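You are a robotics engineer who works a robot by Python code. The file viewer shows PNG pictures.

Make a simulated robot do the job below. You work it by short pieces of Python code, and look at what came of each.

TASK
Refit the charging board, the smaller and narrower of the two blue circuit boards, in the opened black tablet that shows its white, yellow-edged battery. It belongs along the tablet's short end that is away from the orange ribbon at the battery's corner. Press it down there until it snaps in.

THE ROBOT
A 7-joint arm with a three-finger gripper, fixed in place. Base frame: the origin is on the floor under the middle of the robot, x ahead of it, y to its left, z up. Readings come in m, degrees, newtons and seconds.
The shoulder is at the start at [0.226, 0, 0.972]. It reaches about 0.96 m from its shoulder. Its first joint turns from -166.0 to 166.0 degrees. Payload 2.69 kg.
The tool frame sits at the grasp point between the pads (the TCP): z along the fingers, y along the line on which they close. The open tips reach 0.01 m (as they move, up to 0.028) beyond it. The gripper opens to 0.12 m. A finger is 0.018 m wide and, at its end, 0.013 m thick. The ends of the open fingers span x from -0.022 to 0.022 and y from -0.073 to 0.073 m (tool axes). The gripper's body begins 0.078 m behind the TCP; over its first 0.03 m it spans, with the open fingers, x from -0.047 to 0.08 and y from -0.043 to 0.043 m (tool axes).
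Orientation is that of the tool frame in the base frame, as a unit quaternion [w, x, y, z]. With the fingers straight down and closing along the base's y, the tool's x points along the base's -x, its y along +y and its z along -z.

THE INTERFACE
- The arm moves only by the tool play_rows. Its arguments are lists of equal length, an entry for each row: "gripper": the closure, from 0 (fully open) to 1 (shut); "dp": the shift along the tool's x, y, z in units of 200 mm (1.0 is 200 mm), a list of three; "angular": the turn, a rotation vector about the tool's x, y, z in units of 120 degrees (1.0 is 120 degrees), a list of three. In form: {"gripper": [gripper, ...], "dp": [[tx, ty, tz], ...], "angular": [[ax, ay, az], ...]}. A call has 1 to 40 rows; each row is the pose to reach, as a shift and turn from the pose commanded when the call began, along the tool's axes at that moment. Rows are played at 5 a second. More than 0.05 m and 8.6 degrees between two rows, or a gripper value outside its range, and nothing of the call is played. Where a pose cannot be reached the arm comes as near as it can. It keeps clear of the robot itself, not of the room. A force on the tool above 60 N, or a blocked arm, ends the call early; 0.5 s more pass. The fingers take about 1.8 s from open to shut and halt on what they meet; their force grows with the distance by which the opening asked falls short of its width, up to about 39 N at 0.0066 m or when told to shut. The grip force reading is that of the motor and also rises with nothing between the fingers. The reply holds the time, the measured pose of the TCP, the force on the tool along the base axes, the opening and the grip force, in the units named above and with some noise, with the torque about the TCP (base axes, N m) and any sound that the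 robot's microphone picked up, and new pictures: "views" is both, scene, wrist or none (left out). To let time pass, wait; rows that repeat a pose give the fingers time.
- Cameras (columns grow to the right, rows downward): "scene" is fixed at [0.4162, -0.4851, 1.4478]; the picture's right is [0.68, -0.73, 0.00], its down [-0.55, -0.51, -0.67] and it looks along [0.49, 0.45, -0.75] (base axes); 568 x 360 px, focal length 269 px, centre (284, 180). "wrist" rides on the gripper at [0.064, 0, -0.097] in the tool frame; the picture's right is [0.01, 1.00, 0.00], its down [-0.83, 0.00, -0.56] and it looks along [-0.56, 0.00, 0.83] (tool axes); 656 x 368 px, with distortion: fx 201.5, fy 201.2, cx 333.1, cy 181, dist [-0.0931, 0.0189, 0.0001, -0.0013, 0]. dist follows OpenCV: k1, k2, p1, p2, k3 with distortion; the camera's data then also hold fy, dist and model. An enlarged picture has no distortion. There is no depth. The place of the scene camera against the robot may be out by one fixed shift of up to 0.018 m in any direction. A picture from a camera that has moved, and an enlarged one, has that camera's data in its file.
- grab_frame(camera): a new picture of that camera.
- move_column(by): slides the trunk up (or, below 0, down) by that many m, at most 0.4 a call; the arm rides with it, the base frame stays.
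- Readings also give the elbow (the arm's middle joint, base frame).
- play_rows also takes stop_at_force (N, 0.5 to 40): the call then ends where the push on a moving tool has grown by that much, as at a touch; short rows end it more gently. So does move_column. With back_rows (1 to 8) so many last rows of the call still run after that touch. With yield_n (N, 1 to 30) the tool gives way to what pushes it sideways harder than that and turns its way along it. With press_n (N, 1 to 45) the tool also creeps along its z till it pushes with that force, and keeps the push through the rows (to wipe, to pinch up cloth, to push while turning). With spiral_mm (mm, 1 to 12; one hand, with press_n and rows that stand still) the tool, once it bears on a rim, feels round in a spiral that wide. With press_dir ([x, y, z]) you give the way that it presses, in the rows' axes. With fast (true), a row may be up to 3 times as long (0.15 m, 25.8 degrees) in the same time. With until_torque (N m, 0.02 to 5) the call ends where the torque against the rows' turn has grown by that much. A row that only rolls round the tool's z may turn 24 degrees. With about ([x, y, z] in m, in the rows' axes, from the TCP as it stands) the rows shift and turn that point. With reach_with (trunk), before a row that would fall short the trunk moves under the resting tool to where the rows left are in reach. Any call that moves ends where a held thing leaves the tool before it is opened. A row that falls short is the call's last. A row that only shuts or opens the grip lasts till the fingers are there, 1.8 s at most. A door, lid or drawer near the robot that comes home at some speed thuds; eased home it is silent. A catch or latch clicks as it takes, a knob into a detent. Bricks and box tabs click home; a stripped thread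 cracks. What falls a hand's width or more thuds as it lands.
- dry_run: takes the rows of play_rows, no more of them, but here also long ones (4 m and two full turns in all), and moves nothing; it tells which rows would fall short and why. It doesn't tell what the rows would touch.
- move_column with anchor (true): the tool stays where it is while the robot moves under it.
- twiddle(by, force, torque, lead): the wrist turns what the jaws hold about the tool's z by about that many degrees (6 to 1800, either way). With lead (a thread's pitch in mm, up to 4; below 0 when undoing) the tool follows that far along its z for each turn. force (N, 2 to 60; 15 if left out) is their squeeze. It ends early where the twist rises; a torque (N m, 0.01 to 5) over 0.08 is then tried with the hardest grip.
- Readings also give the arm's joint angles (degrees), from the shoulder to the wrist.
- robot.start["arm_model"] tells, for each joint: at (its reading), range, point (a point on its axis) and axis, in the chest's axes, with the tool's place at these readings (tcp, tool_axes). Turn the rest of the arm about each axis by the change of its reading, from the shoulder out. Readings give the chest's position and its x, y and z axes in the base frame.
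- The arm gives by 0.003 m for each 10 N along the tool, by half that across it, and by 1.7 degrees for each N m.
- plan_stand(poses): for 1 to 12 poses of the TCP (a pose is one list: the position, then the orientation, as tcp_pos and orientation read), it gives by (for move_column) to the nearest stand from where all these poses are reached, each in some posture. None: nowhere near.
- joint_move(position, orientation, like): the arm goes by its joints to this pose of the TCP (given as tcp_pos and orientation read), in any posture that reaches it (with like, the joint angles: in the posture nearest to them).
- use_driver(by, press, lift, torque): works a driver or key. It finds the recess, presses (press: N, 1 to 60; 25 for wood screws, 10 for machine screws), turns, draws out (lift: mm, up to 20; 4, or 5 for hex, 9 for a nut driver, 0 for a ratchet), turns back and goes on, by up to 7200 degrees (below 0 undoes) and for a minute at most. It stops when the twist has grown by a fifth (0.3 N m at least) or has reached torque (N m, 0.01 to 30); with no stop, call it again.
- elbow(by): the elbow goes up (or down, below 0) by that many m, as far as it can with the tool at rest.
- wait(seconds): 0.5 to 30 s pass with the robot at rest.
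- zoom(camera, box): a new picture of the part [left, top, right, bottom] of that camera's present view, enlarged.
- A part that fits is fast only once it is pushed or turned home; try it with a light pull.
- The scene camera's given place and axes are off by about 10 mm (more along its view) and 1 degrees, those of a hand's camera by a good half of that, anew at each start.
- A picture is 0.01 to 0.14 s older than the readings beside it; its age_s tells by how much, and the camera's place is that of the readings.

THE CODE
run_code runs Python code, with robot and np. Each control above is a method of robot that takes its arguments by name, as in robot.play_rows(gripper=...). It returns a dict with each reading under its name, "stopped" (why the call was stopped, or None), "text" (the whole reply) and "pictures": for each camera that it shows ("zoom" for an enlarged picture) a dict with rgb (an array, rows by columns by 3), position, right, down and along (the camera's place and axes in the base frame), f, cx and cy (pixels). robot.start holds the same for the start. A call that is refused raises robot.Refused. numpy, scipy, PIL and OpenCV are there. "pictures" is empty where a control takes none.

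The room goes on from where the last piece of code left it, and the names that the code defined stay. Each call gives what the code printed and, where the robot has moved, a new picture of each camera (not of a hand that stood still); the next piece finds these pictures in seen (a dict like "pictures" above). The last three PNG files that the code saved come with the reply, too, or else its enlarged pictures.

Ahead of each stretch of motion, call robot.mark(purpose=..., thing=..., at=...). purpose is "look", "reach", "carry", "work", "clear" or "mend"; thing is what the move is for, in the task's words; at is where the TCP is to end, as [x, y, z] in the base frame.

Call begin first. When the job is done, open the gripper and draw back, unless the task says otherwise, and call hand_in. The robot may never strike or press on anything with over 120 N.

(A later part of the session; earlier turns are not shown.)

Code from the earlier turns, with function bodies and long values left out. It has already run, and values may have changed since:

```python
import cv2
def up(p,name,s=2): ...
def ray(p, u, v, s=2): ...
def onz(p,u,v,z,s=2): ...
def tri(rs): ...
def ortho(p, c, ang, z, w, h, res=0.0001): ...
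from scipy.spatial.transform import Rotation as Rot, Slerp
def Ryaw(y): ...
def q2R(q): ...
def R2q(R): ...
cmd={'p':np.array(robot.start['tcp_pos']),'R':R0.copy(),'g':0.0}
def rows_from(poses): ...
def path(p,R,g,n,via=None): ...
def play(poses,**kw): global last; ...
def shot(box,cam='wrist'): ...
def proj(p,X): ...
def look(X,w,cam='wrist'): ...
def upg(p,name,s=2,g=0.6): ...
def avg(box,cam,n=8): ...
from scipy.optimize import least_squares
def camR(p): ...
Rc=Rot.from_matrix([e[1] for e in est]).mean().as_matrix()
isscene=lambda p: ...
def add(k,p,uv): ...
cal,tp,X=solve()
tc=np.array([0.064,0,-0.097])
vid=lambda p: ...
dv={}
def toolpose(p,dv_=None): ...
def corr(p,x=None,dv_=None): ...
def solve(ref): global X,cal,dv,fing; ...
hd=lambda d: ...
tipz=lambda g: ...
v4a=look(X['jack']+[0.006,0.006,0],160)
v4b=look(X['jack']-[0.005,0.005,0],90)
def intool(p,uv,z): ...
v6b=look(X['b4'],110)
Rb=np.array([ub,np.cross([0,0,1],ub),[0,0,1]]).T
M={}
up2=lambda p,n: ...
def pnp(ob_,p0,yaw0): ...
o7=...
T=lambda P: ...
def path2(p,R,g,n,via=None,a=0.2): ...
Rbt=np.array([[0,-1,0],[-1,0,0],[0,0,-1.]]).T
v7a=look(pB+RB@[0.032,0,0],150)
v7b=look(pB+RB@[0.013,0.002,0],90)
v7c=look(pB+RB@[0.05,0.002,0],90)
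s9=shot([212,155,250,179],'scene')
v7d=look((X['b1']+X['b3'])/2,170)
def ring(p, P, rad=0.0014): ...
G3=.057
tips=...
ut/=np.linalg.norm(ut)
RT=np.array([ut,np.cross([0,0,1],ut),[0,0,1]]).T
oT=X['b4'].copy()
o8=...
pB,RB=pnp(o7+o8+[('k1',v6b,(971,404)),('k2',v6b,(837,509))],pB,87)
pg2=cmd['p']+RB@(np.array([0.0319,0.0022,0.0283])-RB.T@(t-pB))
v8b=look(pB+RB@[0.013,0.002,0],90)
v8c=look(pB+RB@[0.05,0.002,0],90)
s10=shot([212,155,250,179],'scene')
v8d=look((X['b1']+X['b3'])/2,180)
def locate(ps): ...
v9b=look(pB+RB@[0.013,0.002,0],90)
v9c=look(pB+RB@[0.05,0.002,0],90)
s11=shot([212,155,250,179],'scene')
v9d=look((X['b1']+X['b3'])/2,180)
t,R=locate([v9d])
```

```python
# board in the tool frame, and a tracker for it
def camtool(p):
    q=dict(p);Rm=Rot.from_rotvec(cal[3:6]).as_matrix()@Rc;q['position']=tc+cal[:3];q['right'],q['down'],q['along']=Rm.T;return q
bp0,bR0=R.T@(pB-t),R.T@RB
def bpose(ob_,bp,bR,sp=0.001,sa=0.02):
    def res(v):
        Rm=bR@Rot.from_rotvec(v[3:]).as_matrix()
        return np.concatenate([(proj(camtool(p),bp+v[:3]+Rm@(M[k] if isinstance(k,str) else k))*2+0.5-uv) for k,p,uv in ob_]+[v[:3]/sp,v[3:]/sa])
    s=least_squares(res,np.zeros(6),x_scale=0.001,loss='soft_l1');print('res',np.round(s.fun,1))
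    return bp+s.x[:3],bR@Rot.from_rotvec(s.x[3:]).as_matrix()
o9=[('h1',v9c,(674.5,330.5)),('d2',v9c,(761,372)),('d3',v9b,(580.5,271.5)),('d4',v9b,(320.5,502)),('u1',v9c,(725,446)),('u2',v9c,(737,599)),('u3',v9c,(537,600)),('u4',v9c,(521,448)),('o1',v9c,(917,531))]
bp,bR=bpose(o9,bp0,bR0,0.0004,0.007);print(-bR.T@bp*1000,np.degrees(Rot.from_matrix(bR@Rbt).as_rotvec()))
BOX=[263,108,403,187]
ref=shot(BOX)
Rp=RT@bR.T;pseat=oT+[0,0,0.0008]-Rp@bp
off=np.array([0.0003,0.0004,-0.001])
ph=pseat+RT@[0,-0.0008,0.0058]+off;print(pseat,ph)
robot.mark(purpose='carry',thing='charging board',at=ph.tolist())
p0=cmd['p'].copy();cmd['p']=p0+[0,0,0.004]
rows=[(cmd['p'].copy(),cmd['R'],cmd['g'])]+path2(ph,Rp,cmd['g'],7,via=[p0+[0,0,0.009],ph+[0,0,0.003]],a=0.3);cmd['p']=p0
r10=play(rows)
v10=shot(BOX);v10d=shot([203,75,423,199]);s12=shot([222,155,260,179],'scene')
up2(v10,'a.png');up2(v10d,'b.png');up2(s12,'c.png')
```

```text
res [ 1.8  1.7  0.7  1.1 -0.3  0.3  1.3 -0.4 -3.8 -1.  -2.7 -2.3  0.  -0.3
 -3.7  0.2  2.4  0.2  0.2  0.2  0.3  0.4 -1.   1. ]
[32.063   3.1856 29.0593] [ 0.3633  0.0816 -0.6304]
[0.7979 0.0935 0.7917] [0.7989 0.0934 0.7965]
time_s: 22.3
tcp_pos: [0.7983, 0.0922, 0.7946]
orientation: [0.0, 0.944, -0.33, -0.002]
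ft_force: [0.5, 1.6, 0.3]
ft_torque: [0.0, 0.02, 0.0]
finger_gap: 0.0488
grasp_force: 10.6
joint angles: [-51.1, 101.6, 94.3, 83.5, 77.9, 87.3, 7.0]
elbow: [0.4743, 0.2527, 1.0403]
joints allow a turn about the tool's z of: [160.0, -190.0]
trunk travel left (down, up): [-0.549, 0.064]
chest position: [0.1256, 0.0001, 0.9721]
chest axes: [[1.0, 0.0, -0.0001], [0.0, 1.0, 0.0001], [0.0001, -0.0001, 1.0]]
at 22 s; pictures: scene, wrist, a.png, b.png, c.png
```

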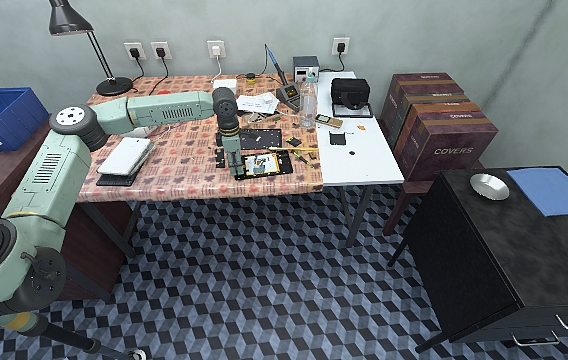

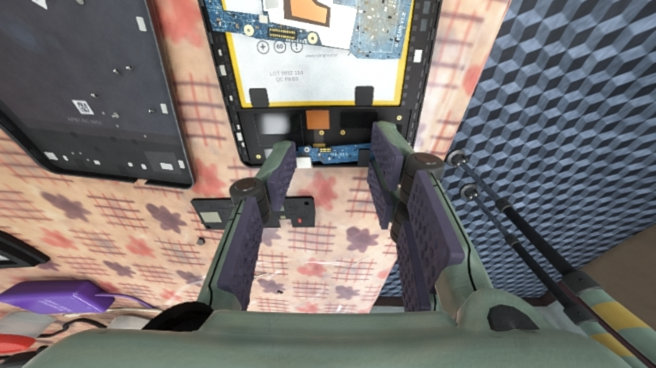

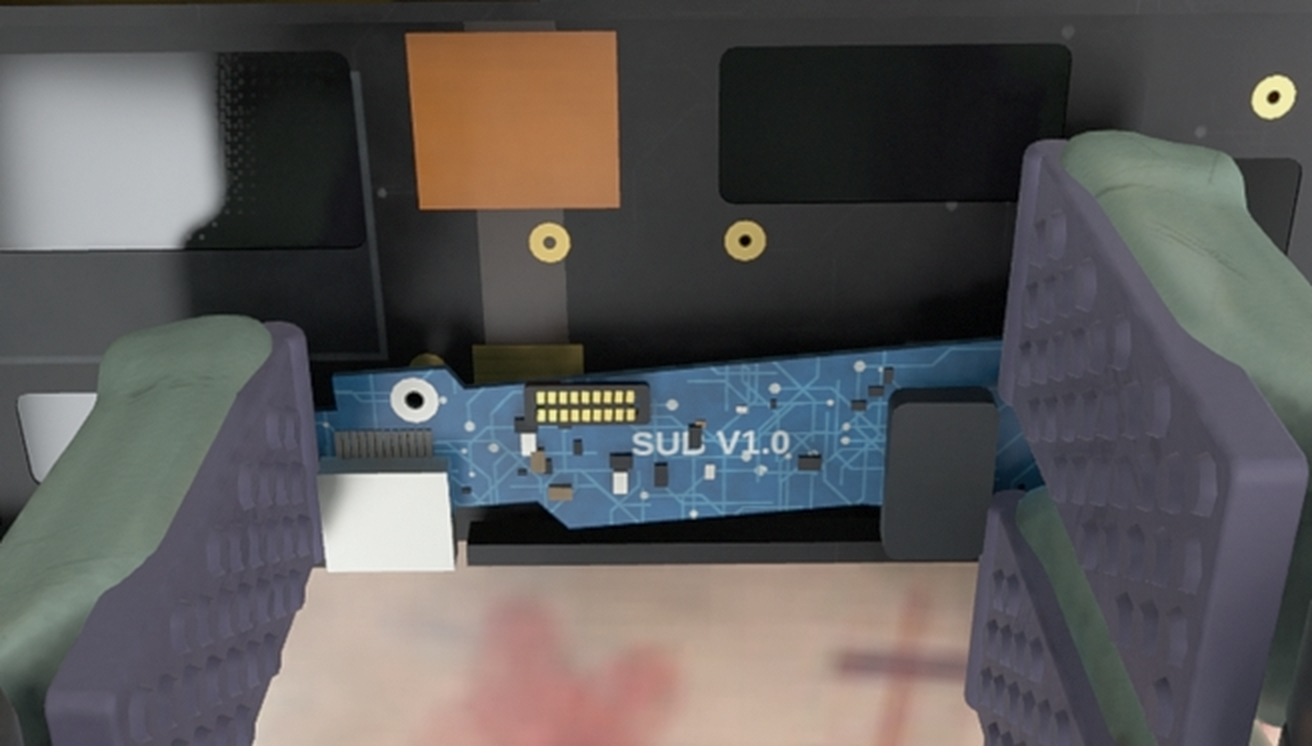

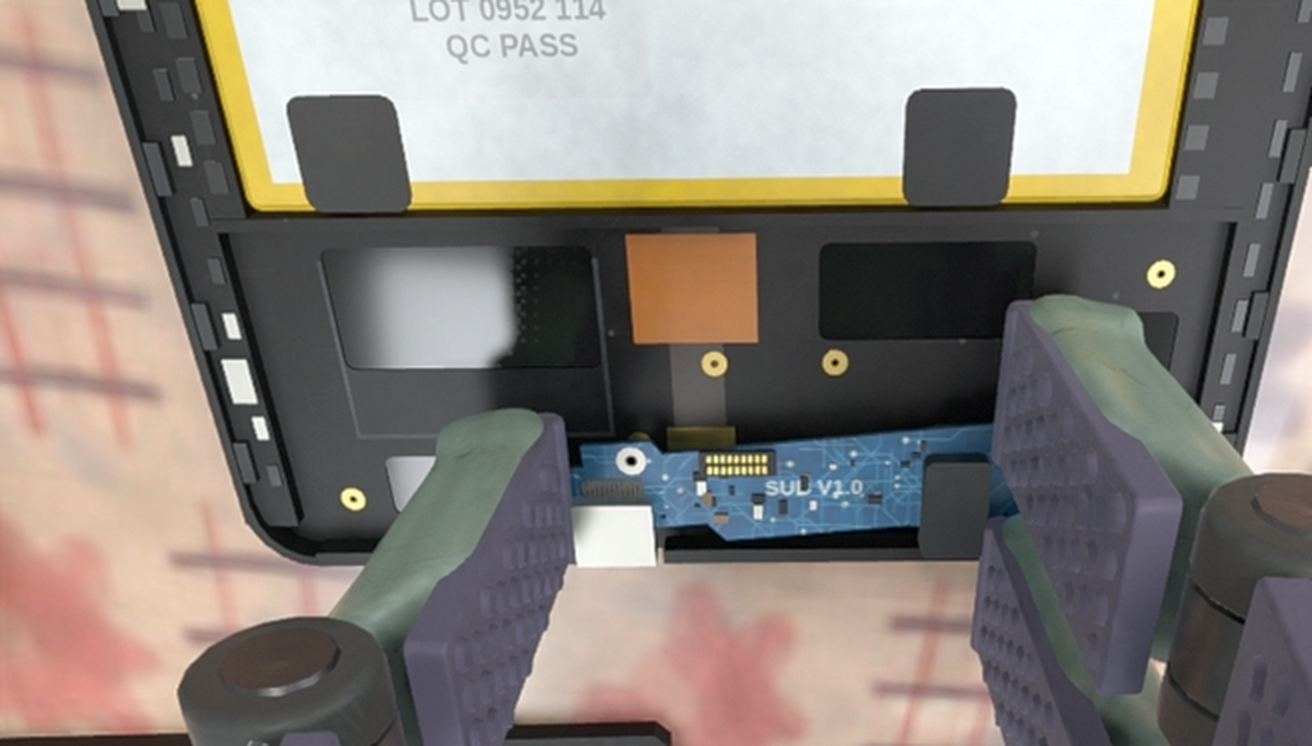

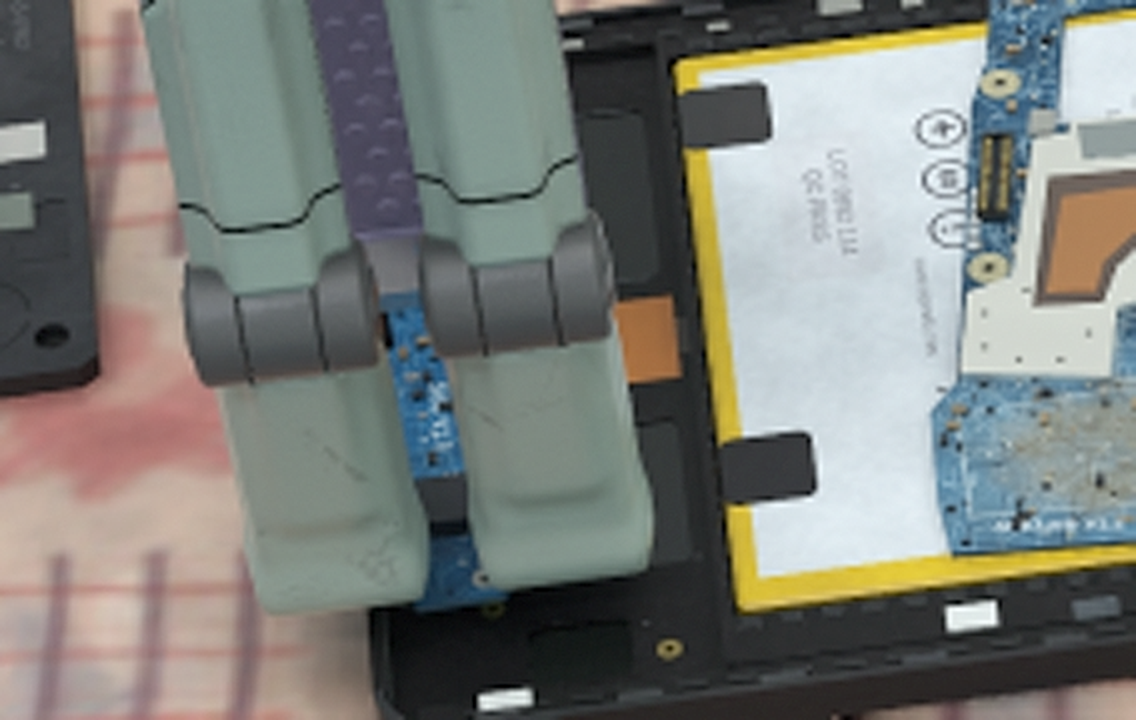

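```python
t,R=locate([v10d,v10])
o10=[('h1',v10,(414.5,400)),('d2',v10,(469.5,426.5)),('d3',v10,(859.5,366.5)),('d4',v10,(693.5,513.5)),('u1',v10,(447,473)),('u2',v10,(454.5,570)),('u3',v10,(327,571)),('u4',v10,(317,474)),('o1',v10,(569,528))]
bp1,bR1=bpose(o10,bp,bR,0.0005,0.02);print(-bR1.T@bp1*1000,np.degrees(Rot.from_matrix(bR1@Rbt).as_rotvec()))
for k in ('h2','h1','u2','u3','jo','e2'): print(k,T(t+R@(bp1+bR1@M[k])),M[k]*1000)
print(t,cmd['p'],np.degrees(Rot.from_matrix(RT.T@R@bR1).as_rotvec()))
print(proj(corr(s12),t+R@bp1)*2+.5)
up2(ref,'a.png');up2(shot(BOX),'b.png')
```

```text
['b0', 'b2', 'b3', 'b5', 'b2', 'b3'] [ 0.1 -0.3 -0.1  0.5  0.2  0.   0.4  0.5 -0.5  0.2  0.1 -0.5 -2.  -0.
  1.6 -0.3  0.2 -0.4]
res [ 1.6  0.7  0.9  0.3 -0.3  0.   0.7 -0.  -2.5 -0.6 -1.8 -0.7  0.1  0.1
 -2.3  0.4  1.6 -0.2 -0.2 -0.   0.3  0.3  0.  -0.1]
[32.0425  3.2776 29.2262] [ 0.3466 -0.2122 -0.5734]
h2 [ 0.3645 -0.1323  5.0986] [-0.0069 -0.0045  0.    ]
h1 [49.3953 -0.1045  5.3265] [49.0244  0.0205  0.    ]
u2 [47.3695 12.384   7.9747] [47.0116 12.5253  2.5804]
u3 [56.7492 12.4582  8.0187] [56.3914 12.599   2.5804]
jo [11.6021 11.7136  7.8044] [11.2437 11.857   2.5804]
e2 [66.3829 11.9127  5.4797] [66.0132 12.037   0.    ]
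[0.7982 0.0936 0.7964] [0.7989 0.0934 0.7965] [ 0.3543 -0.2661  0.0041]
[487.2843 577.5328]
at 22 s; pictures: a.png, b.png
```

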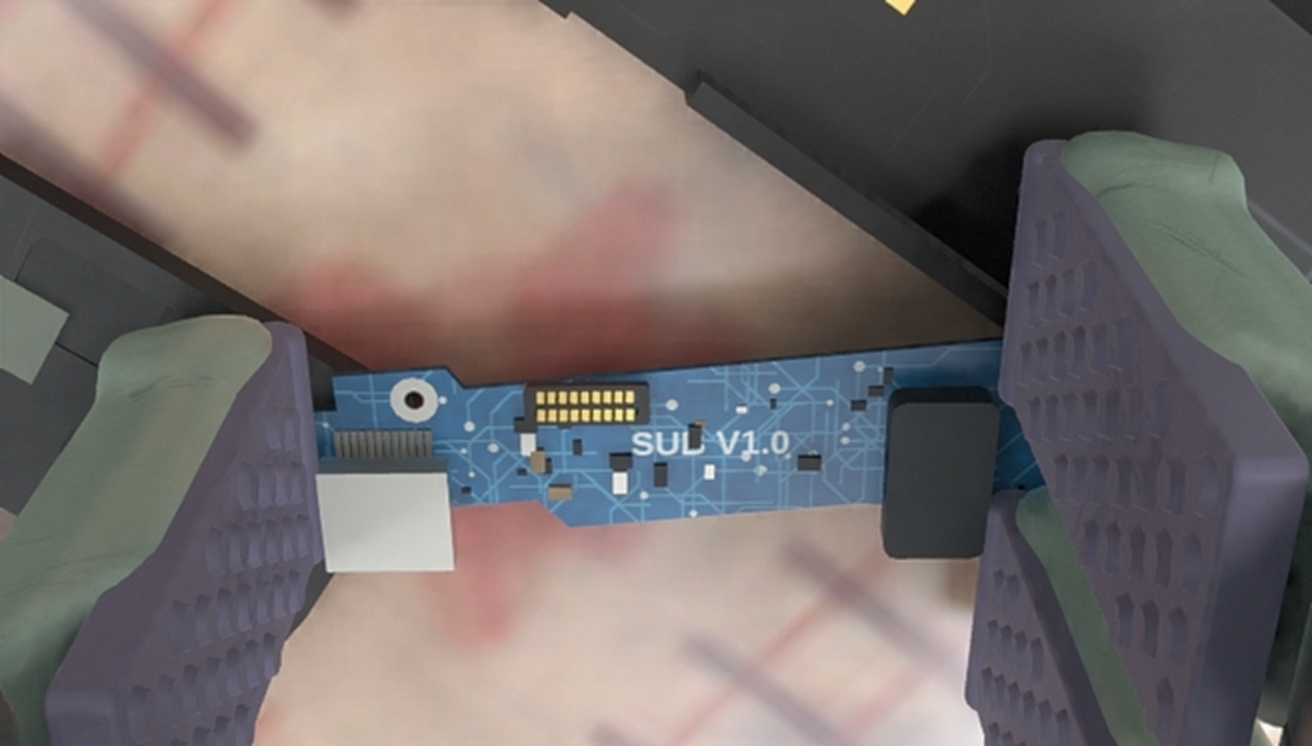

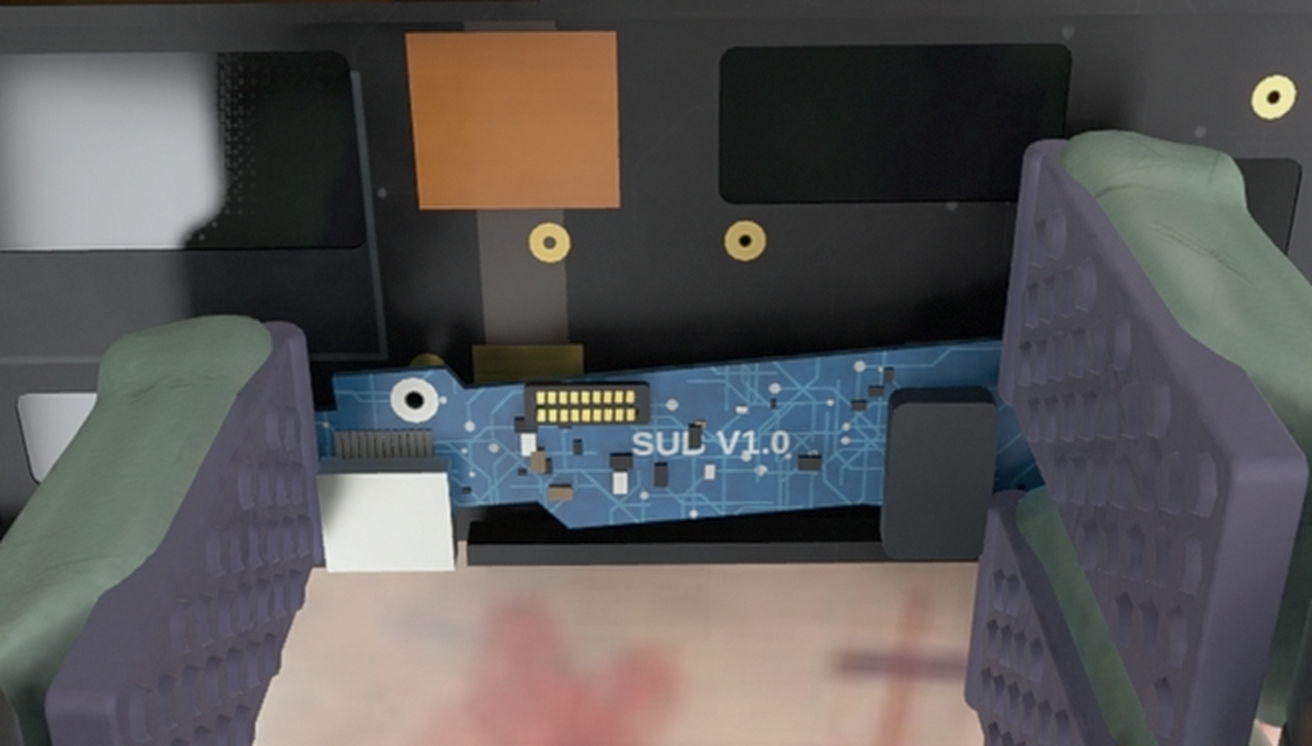

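```python
p0=cmd['p'].copy()
rows=[(p0+RT@np.array([-0.0003*min(1,i/2),-0.0003*min(1,i/2),-0.0006*i]),cmd['R'],cmd['g']) for i in range(1,9)]
robot.mark(purpose='carry',thing='charging board',at=rows[-1][0].tolist())
r11=play(rows,stop_at_force=2)
v11=shot(BOX);v11d=shot([203,75,423,199]);s13=shot([222,155,260,179],'scene')
up2(v11,'a.png');up2(v11d,'b.png');up2(s13,'c.png')
t,R=locate([v11d,v11]);print(t,T(t))
for k in ('h2','h1','u2','u3','jo','e2'): print(k,T(t+R@(bp1+bR1@M[k])))
```

```text
time_s: 24.3
tcp_pos: [0.7979, 0.0933, 0.7937]
orientation: [0.0, 0.944, -0.329, -0.002]
ft_force: [-1.0, -0.4, 0.8]
ft_torque: [0.01, 0.04, -0.01]
finger_gap: 0.0488
grasp_force: 10.3
joint angles: [-51.2, 101.5, 94.4, 83.6, 77.9, 87.2, 6.8]
elbow: [0.4743, 0.2527, 1.0403]
joints allow a turn about the tool's z of: [160.0, -190.0]
trunk travel left (down, up): [-0.55, 0.064]
chest position: [0.1256, 0.0002, 0.9721]
chest axes: [[1.0, 0.0, 0.0], [0.0, 1.0, 0.0], [0.0, 0.0, 1.0]]
stopped in row 7: the force on the tool changed by as much as was asked; the commanded pose now lies on the row's line, as far along as the tool got
['b0', 'b2', 'b3', 'b5', 'b2', 'b3'] [-0.1 -0.3  0.   0.4  0.3 -0.1  0.1  0.4 -0.5  0.2  0.2 -0.6  0.9 -0.5
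  0.3 -0.2 -0.  -0.4]
[0.7983 0.0936 0.795 ] [32.345   2.9343 33.1178]
h2 [ 0.3742 -0.1389  3.7829]
h1 [49.4053 -0.068   3.91  ]
u2 [47.3739 12.4134  6.5871]
u3 [56.7536 12.4959  6.612 ]
jo [11.6068 11.7116  6.4892]
e2 [66.3825 11.964   4.0521]
at 24 s; pictures: scene, wrist, a.png, b.png, c.png
```

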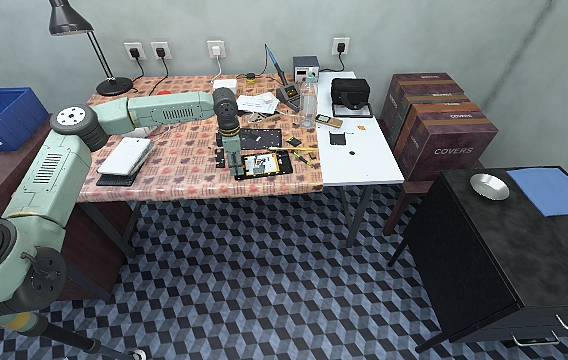

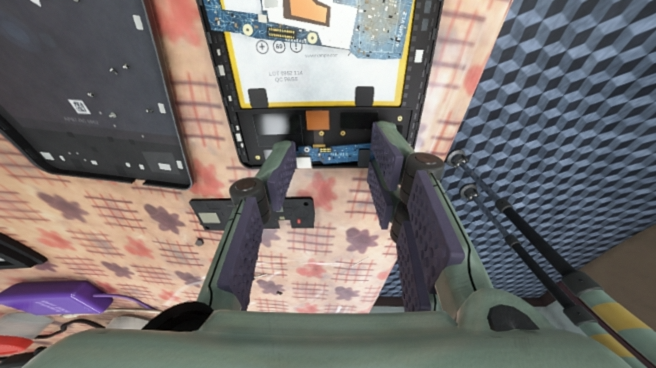

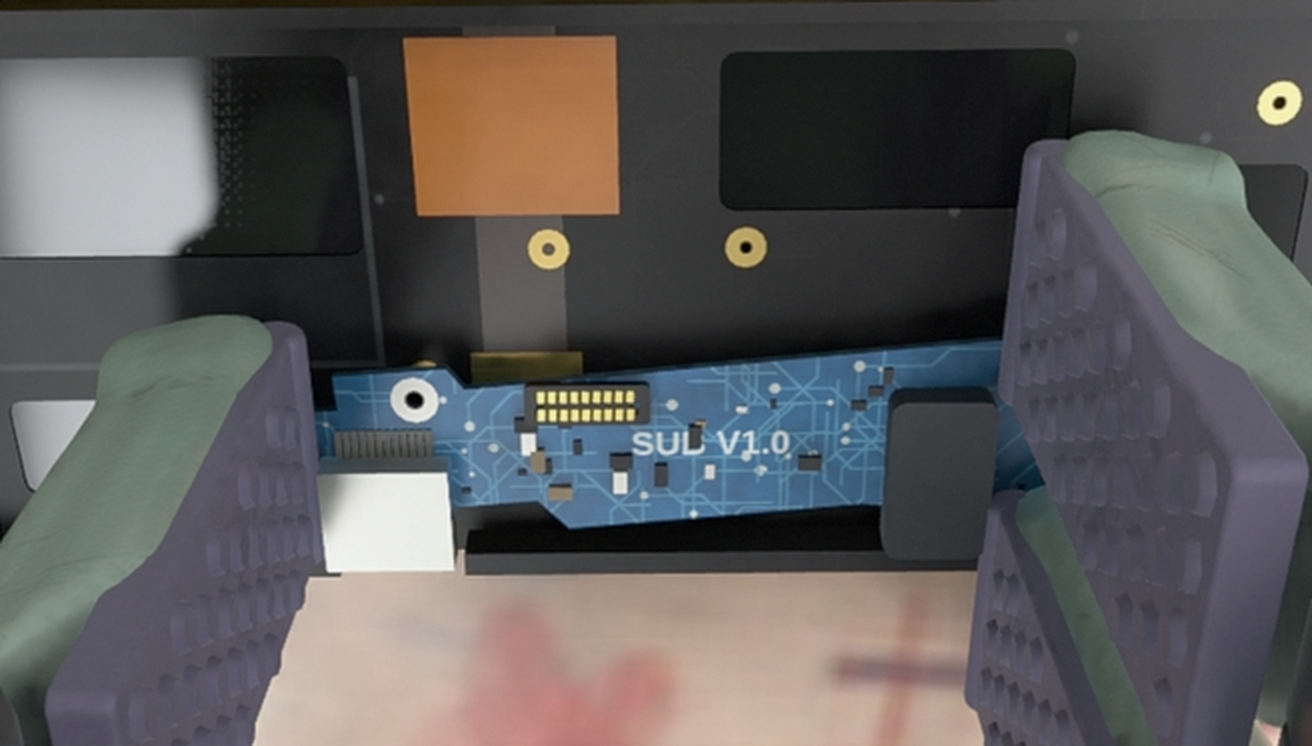

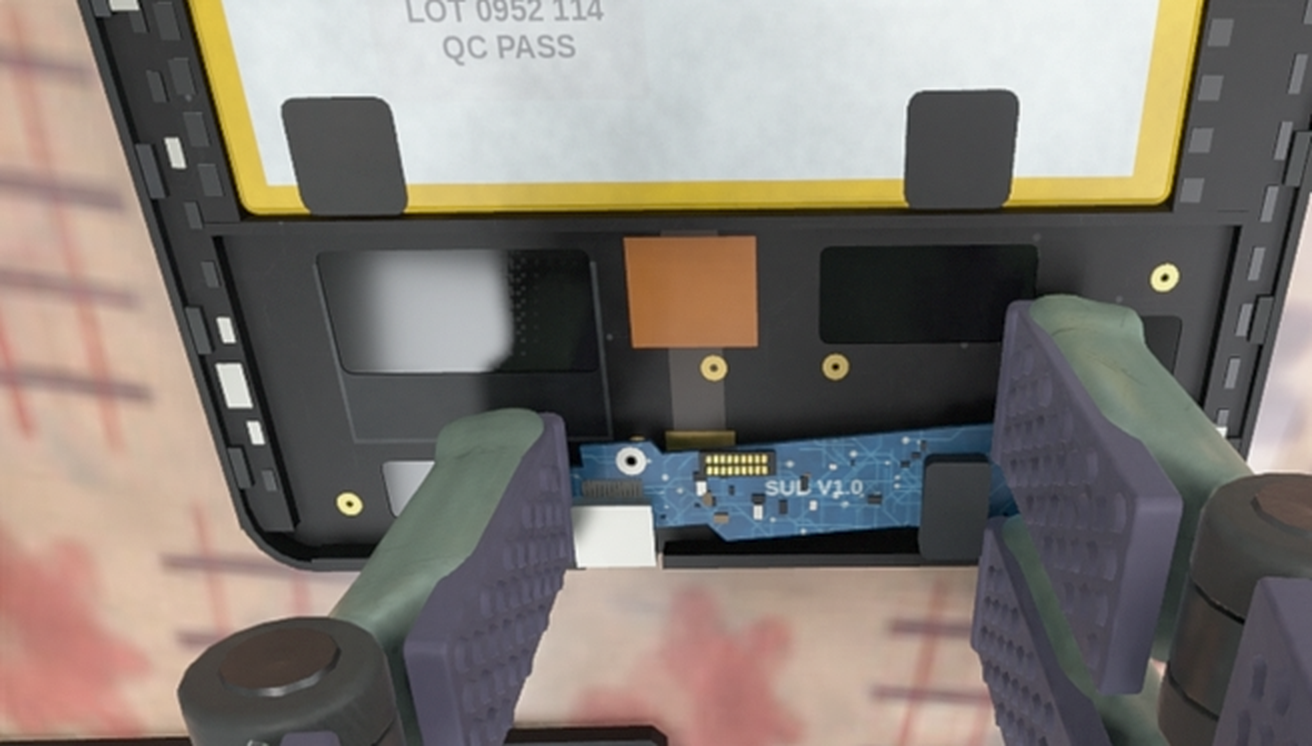

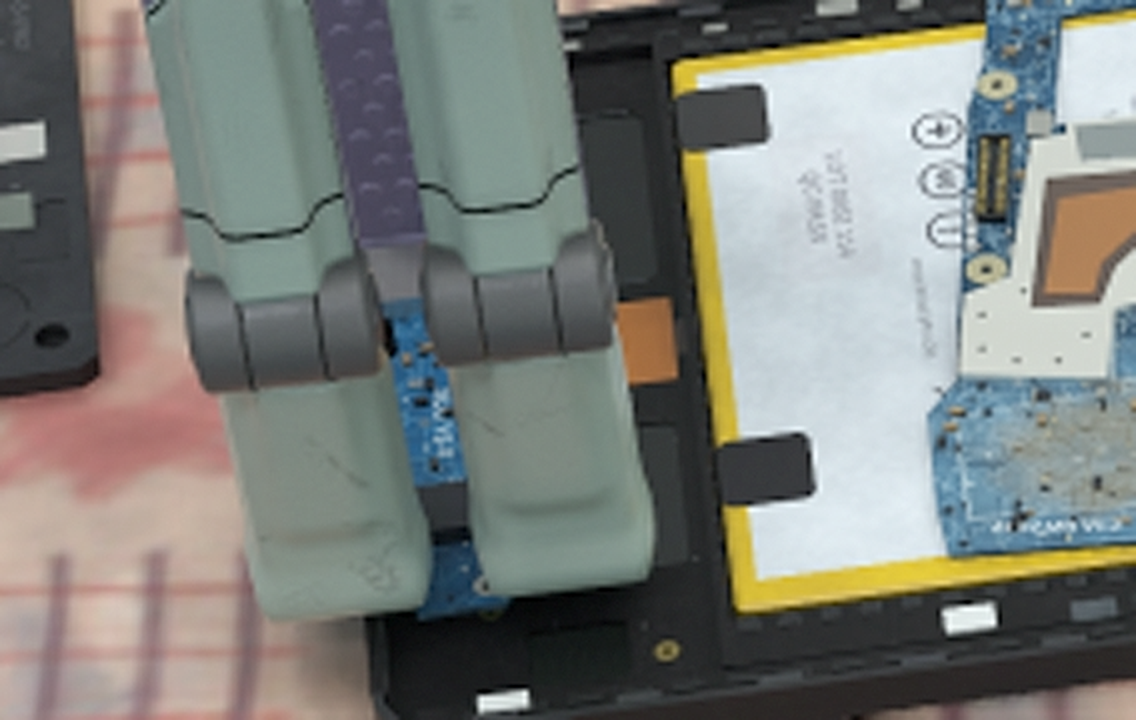

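```python
def shift(a,b,box):
    x0,y0,x1,y1=[v//2 for v in box]
    A=cv2.cvtColor(a['rgb'].astype('u1'),cv2.COLOR_RGB2GRAY).astype('f4')[y0:y1,x0:x1];B_=cv2.cvtColor(b['rgb'].astype('u1'),cv2.COLOR_RGB2GRAY).astype('f4')[y0:y1,x0:x1]
    w=np.eye(2,3,dtype='f4');cv2.findTransformECC(A,B_,w,cv2.MOTION_TRANSLATION);return w[:,2]*2
s14=shot([222,155,260,179],'scene')
for s in (s13,s14): print([shift(s12,s,b) for b in ((700,60,1120,620),(0,60,110,420),(170,180,600,400),(480,630,720,720))])
print(T(t),cmd['p'],p0)
Pn=oT+RT@[0.052,0.010,0.004];Pj=oT+RT@[0.012,0.010,0.004]
upg(look(Pn,60),'a.png',2,0.55);upg(look(Pj,60),'b.png',2,0.55);upg(avg([230,169,246,179],'scene'),'c.png',2,0.5)
```

```text
[array([-2.3976,  1.5654], dtype=float32), array([0.0241, 0.0079], dtype=float32), array([2.3987, 8.2766], dtype=float32), array([-2.2699,  1.8728], dtype=float32)]
[array([-2.4018,  1.5668], dtype=float32), array([0.0175, 0.009 ], dtype=float32), array([2.4277, 8.2841], dtype=float32), array([-2.2749,  1.8995], dtype=float32)]
[32.345   2.9343 33.1178] [0.7979 0.0933 0.7937] [0.7989 0.0934 0.7965]
at 24 s; pictures: a.png, b.png, c.png
```

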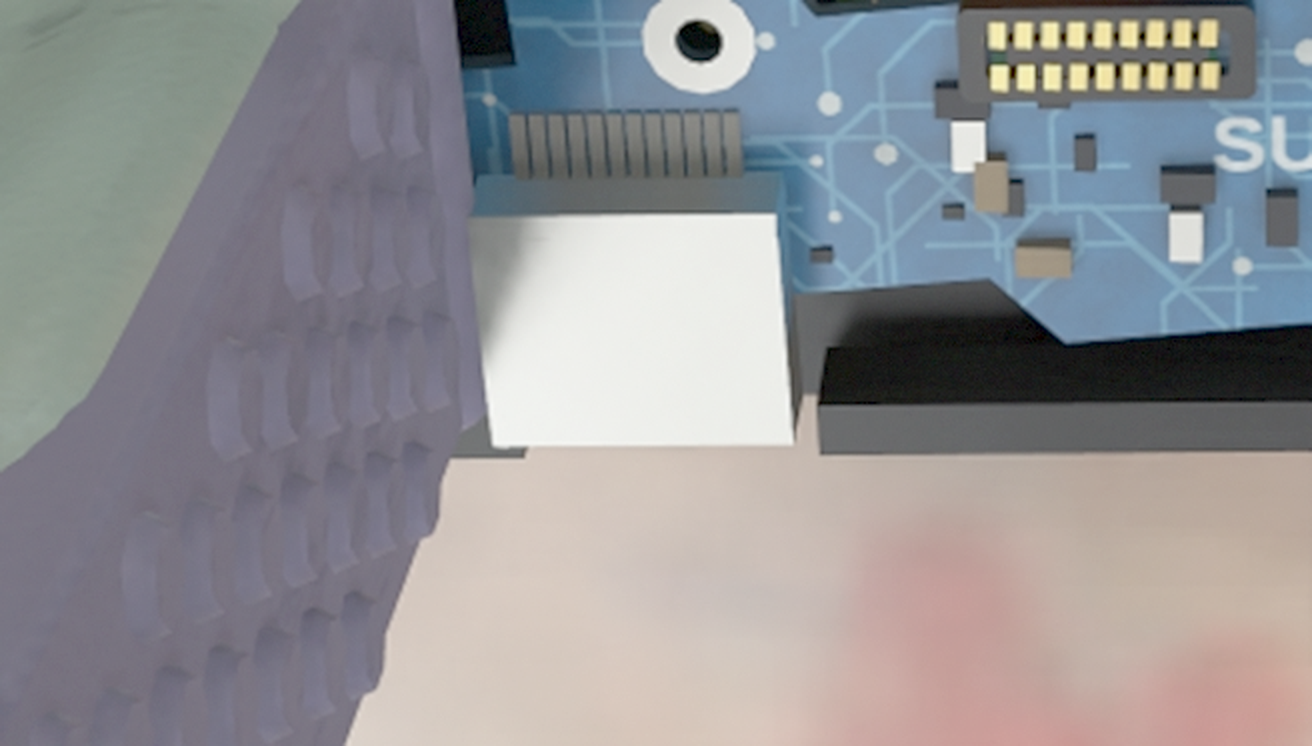

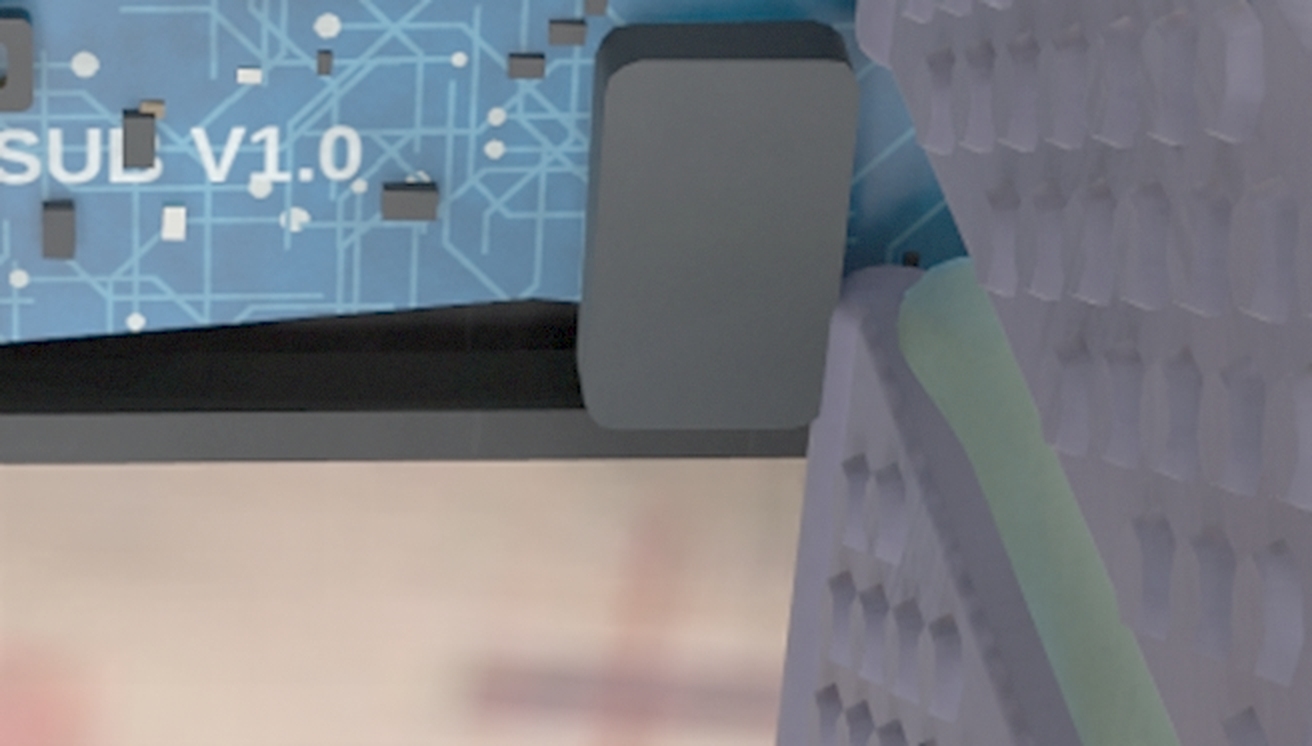

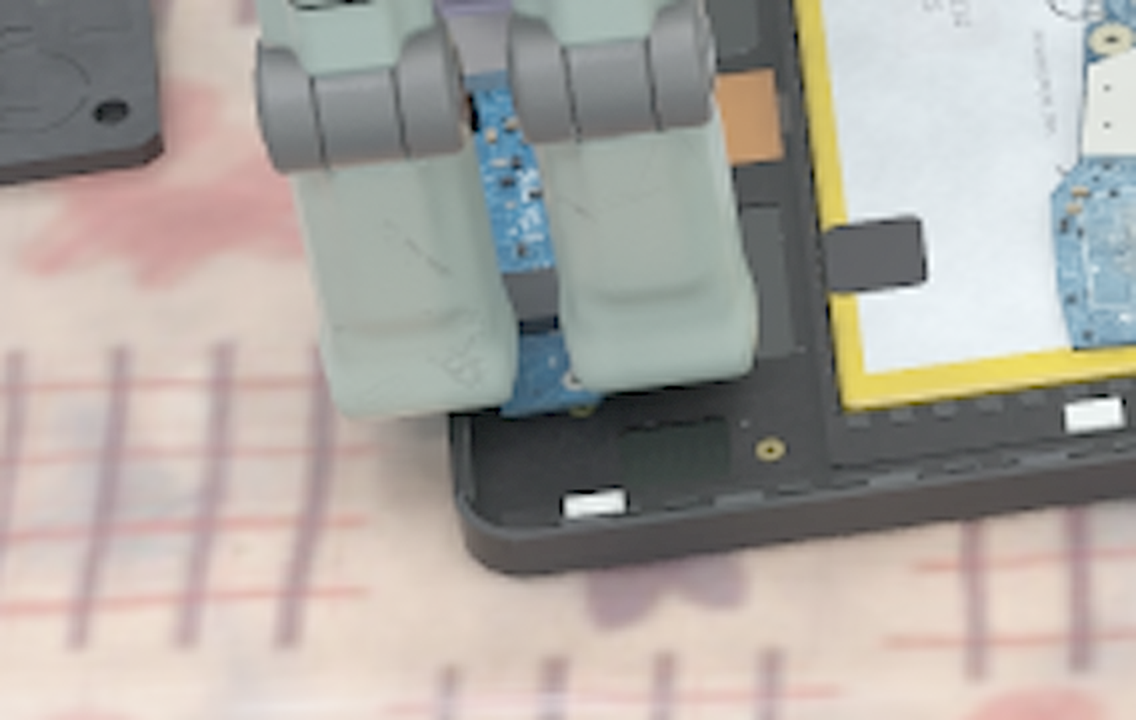

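```python
cmd['p']=p0+RT@np.array([-0.0003,-0.0003,-0.0015])
p1=cmd['p']+RT@np.array([-0.0005,-0.0002,0])
robot.mark(purpose='carry',thing='charging board',at=p1.tolist())
r12=play([(p1,cmd['R'],0.612),(p1,cmd['R'],0.612),(p1,cmd['R'],0.58),(p1,cmd['R'],0.53)])
v12=shot(BOX);v12d=shot([203,75,423,199]);s15=shot([222,155,260,179],'scene')
up2(v12,'a.png');upg(look(Pn,70),'b.png',2,0.6);up2(s15,'c.png')
t,R=locate([v12d,v12]);print(t,T(t))
```

```text
time_s: 25.3
tcp_pos: [0.7985, 0.0946, 0.7957]
orientation: [0.003, 0.945, -0.328, -0.003]
ft_force: [-0.1, -0.4, -0.2]
mean force: [0.03, 0.1, 0.35]
ft_torque: [0.01, 0.0, 0.01]
finger_gap: 0.0563
grasp_force: 0.1
joint angles: [-51.0, 101.4, 94.3, 83.2, 77.6, 87.4, 7.1]
elbow: [0.4753, 0.2507, 1.0414]
joints allow a turn about the tool's z of: [160.0, -190.0]
trunk travel left (down, up): [-0.55, 0.064]
chest position: [0.1256, 0.0002, 0.9721]
chest axes: [[1.0, 0.0, 0.0001], [0.0, 1.0, 0.0], [-0.0001, 0.0, 1.0]]
['b0', 'b2', 'b3', 'b5', 'b2', 'b3'] [-0.2 -0.4  0.   0.4  0.5  0.   0.3  0.5 -0.4  0.2  0.1 -0.6 -0.4 -1.4
  1.8 -0.3  0.1 -0.7]
[0.7983 0.093  0.7951] [31.8195  2.5628 33.2667]
at 25 s; pictures: scene, wrist, a.png, b.png, c.png
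```

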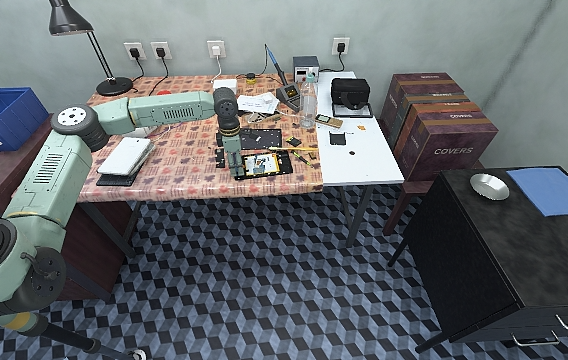

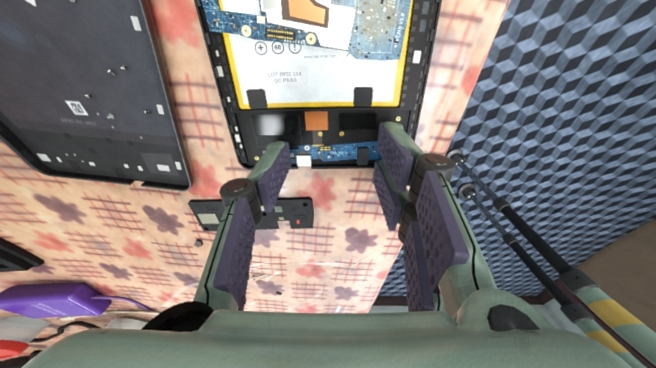

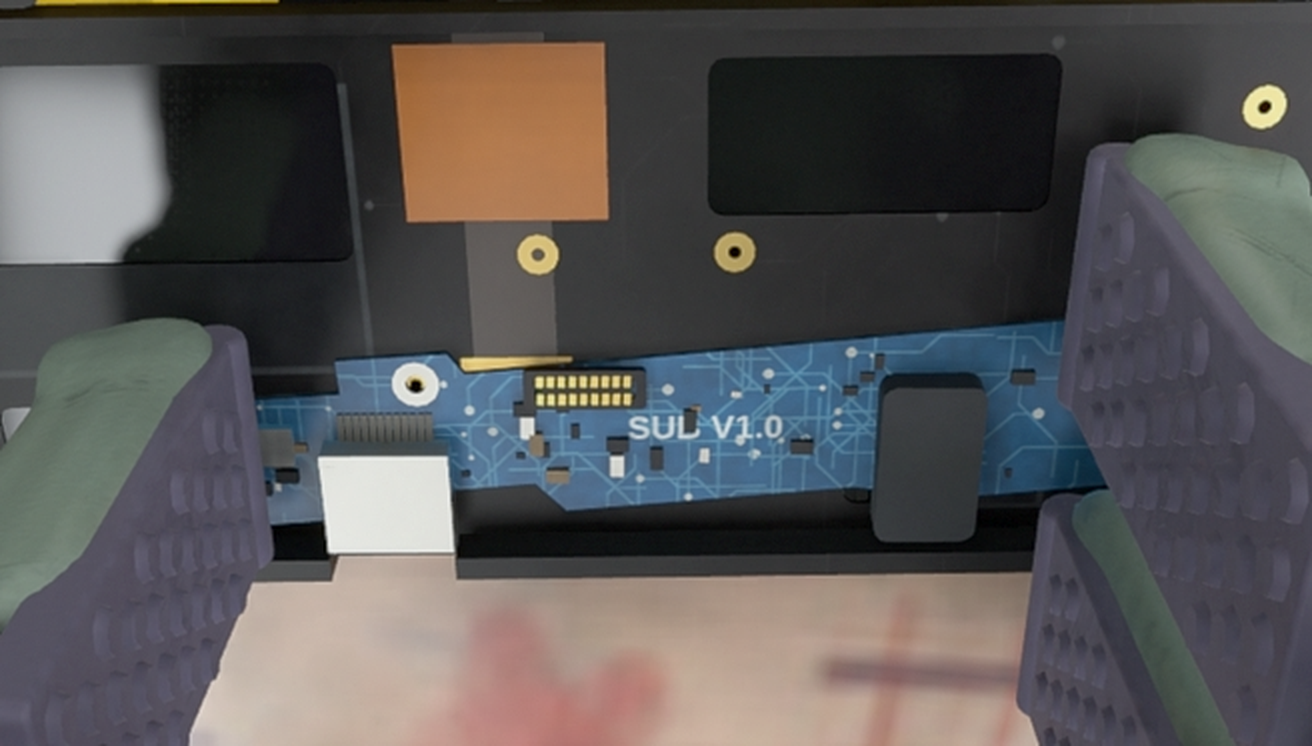

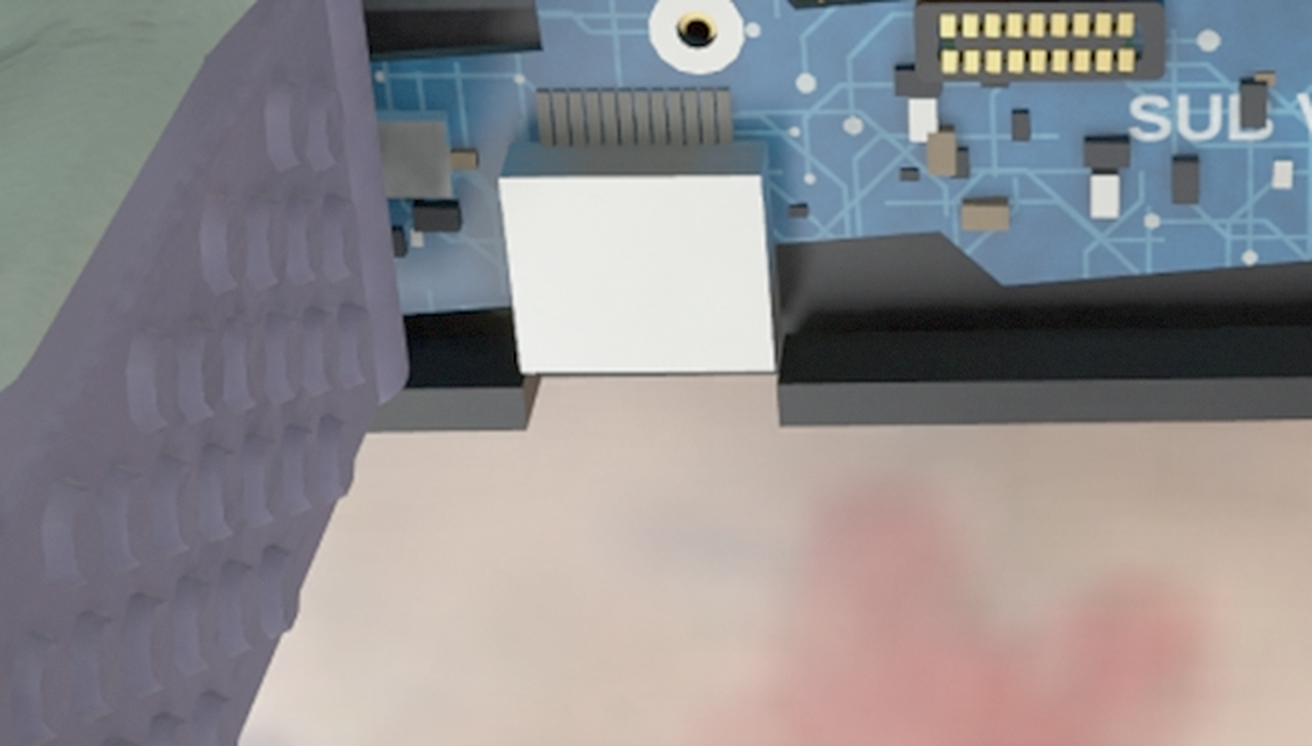

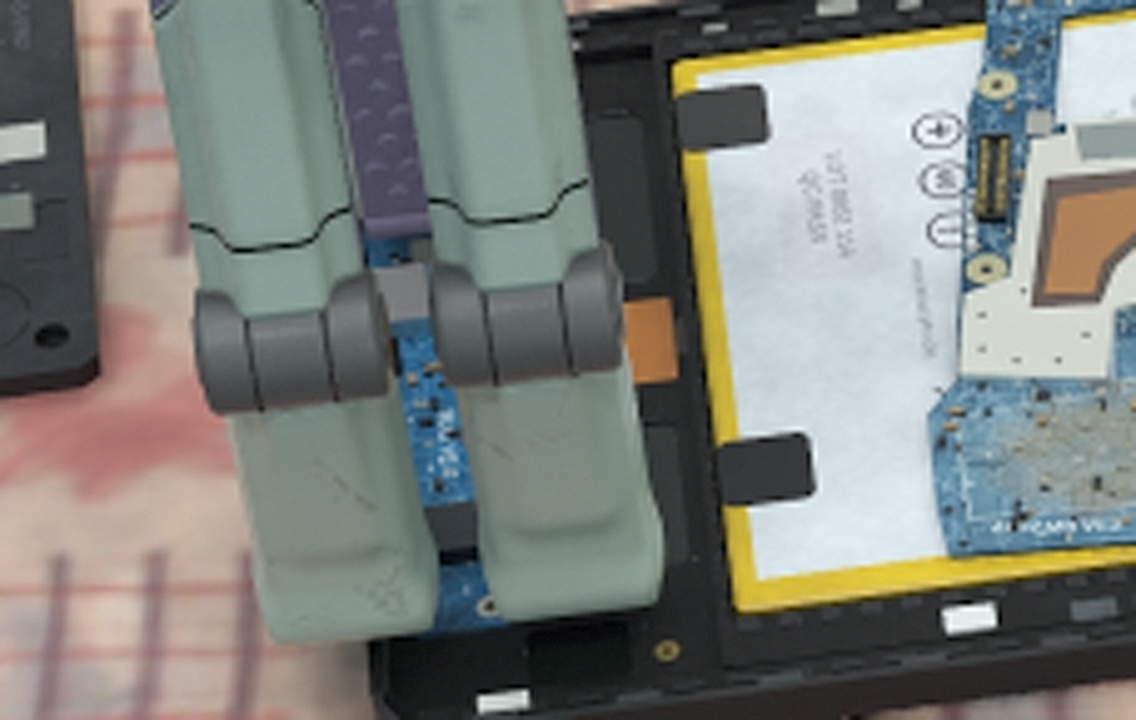

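```python
o12=[('h1',v12,(415,384)),('d2',v12,(469.5,410.5)),('d3',v12,(851.5,352.5)),('d4',v12,(688.5,496.5)),('d1',v12,(1038.5,413.5)),('u1',v12,(447,455.5)),('u2',v12,(453,552.5)),('u3',v12,(328,553)),('u4',v12,(319,457)),('o1',v12,(566,510))]
bp2,bR2=bpose(o12,R.T@(oT+[0,0,0.0008]-t),R.T@RT,0.001,0.01)
for k in ('h2','h1','u2','jo'): print(k,T(t+R@(bp2+bR2@M[k])))
off=cmd['p']-t
pp=oT+RT@[-0.0055,0.0013,0.0315]+off
robot.mark(purpose='reach',thing='charging board',at=pp.tolist())
r13=play(path(pp,cmd['R'],0.53,8,via=[cmd['p']+[0,0,0.006],pp+[0,0,0.010]]),stop_at_force=4)
v13=shot([203,75,423,199]);v13b=shot([230,115,330,171]);s16=shot([222,158,260,182],'scene')
up2(v13,'a.png');up2(v13b,'b.png');up2(s16,'c.png')
print(T(toolpose(v13)[0]))
```

```text
res [ 1.6  0.9  0.3  0.3 -0.  -0.2  0.6  0.  -0.2 -0.1 -2.5  0.  -1.1 -1.6
  0.4 -0.5 -2.1  0.2  1.7  0.4  0.2  0.1 -0.1  0.2 -0.3 -0.5]
h2 [-0.1093 -0.1781  0.9067]
h1 [48.9213 -0.4138  1.0565]
u2 [46.967  12.0959  3.6579]
jo [11.1962 11.6178  3.5472]
time_s: 27.8
tcp_pos: [0.7766, 0.0626, 0.7912]
orientation: [0.003, 0.945, -0.328, -0.003]
ft_force: [1.1, -0.6, 0.2]
ft_torque: [-0.03, 0.01, 0.02]
finger_gap: 0.0563
grasp_force: 0.1
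joint angles: [-51.8, 102.0, 94.0, 90.0, 77.4, 86.3, 1.1]
elbow: [0.4722, 0.2569, 1.0446]
joints allow a turn about the tool's z of: [170.0, -180.0]
trunk travel left (down, up): [-0.55, 0.064]
chest position: [0.1256, 0.0002, 0.9721]
chest axes: [[1.0, 0.0, 0.0], [0.0, 1.0, 0.0], [0.0, 0.0, 1.0]]
[-5.5575  1.0734 29.644 ]
at 28 s; pictures: scene, wrist, a.png, b.png, c.png
```

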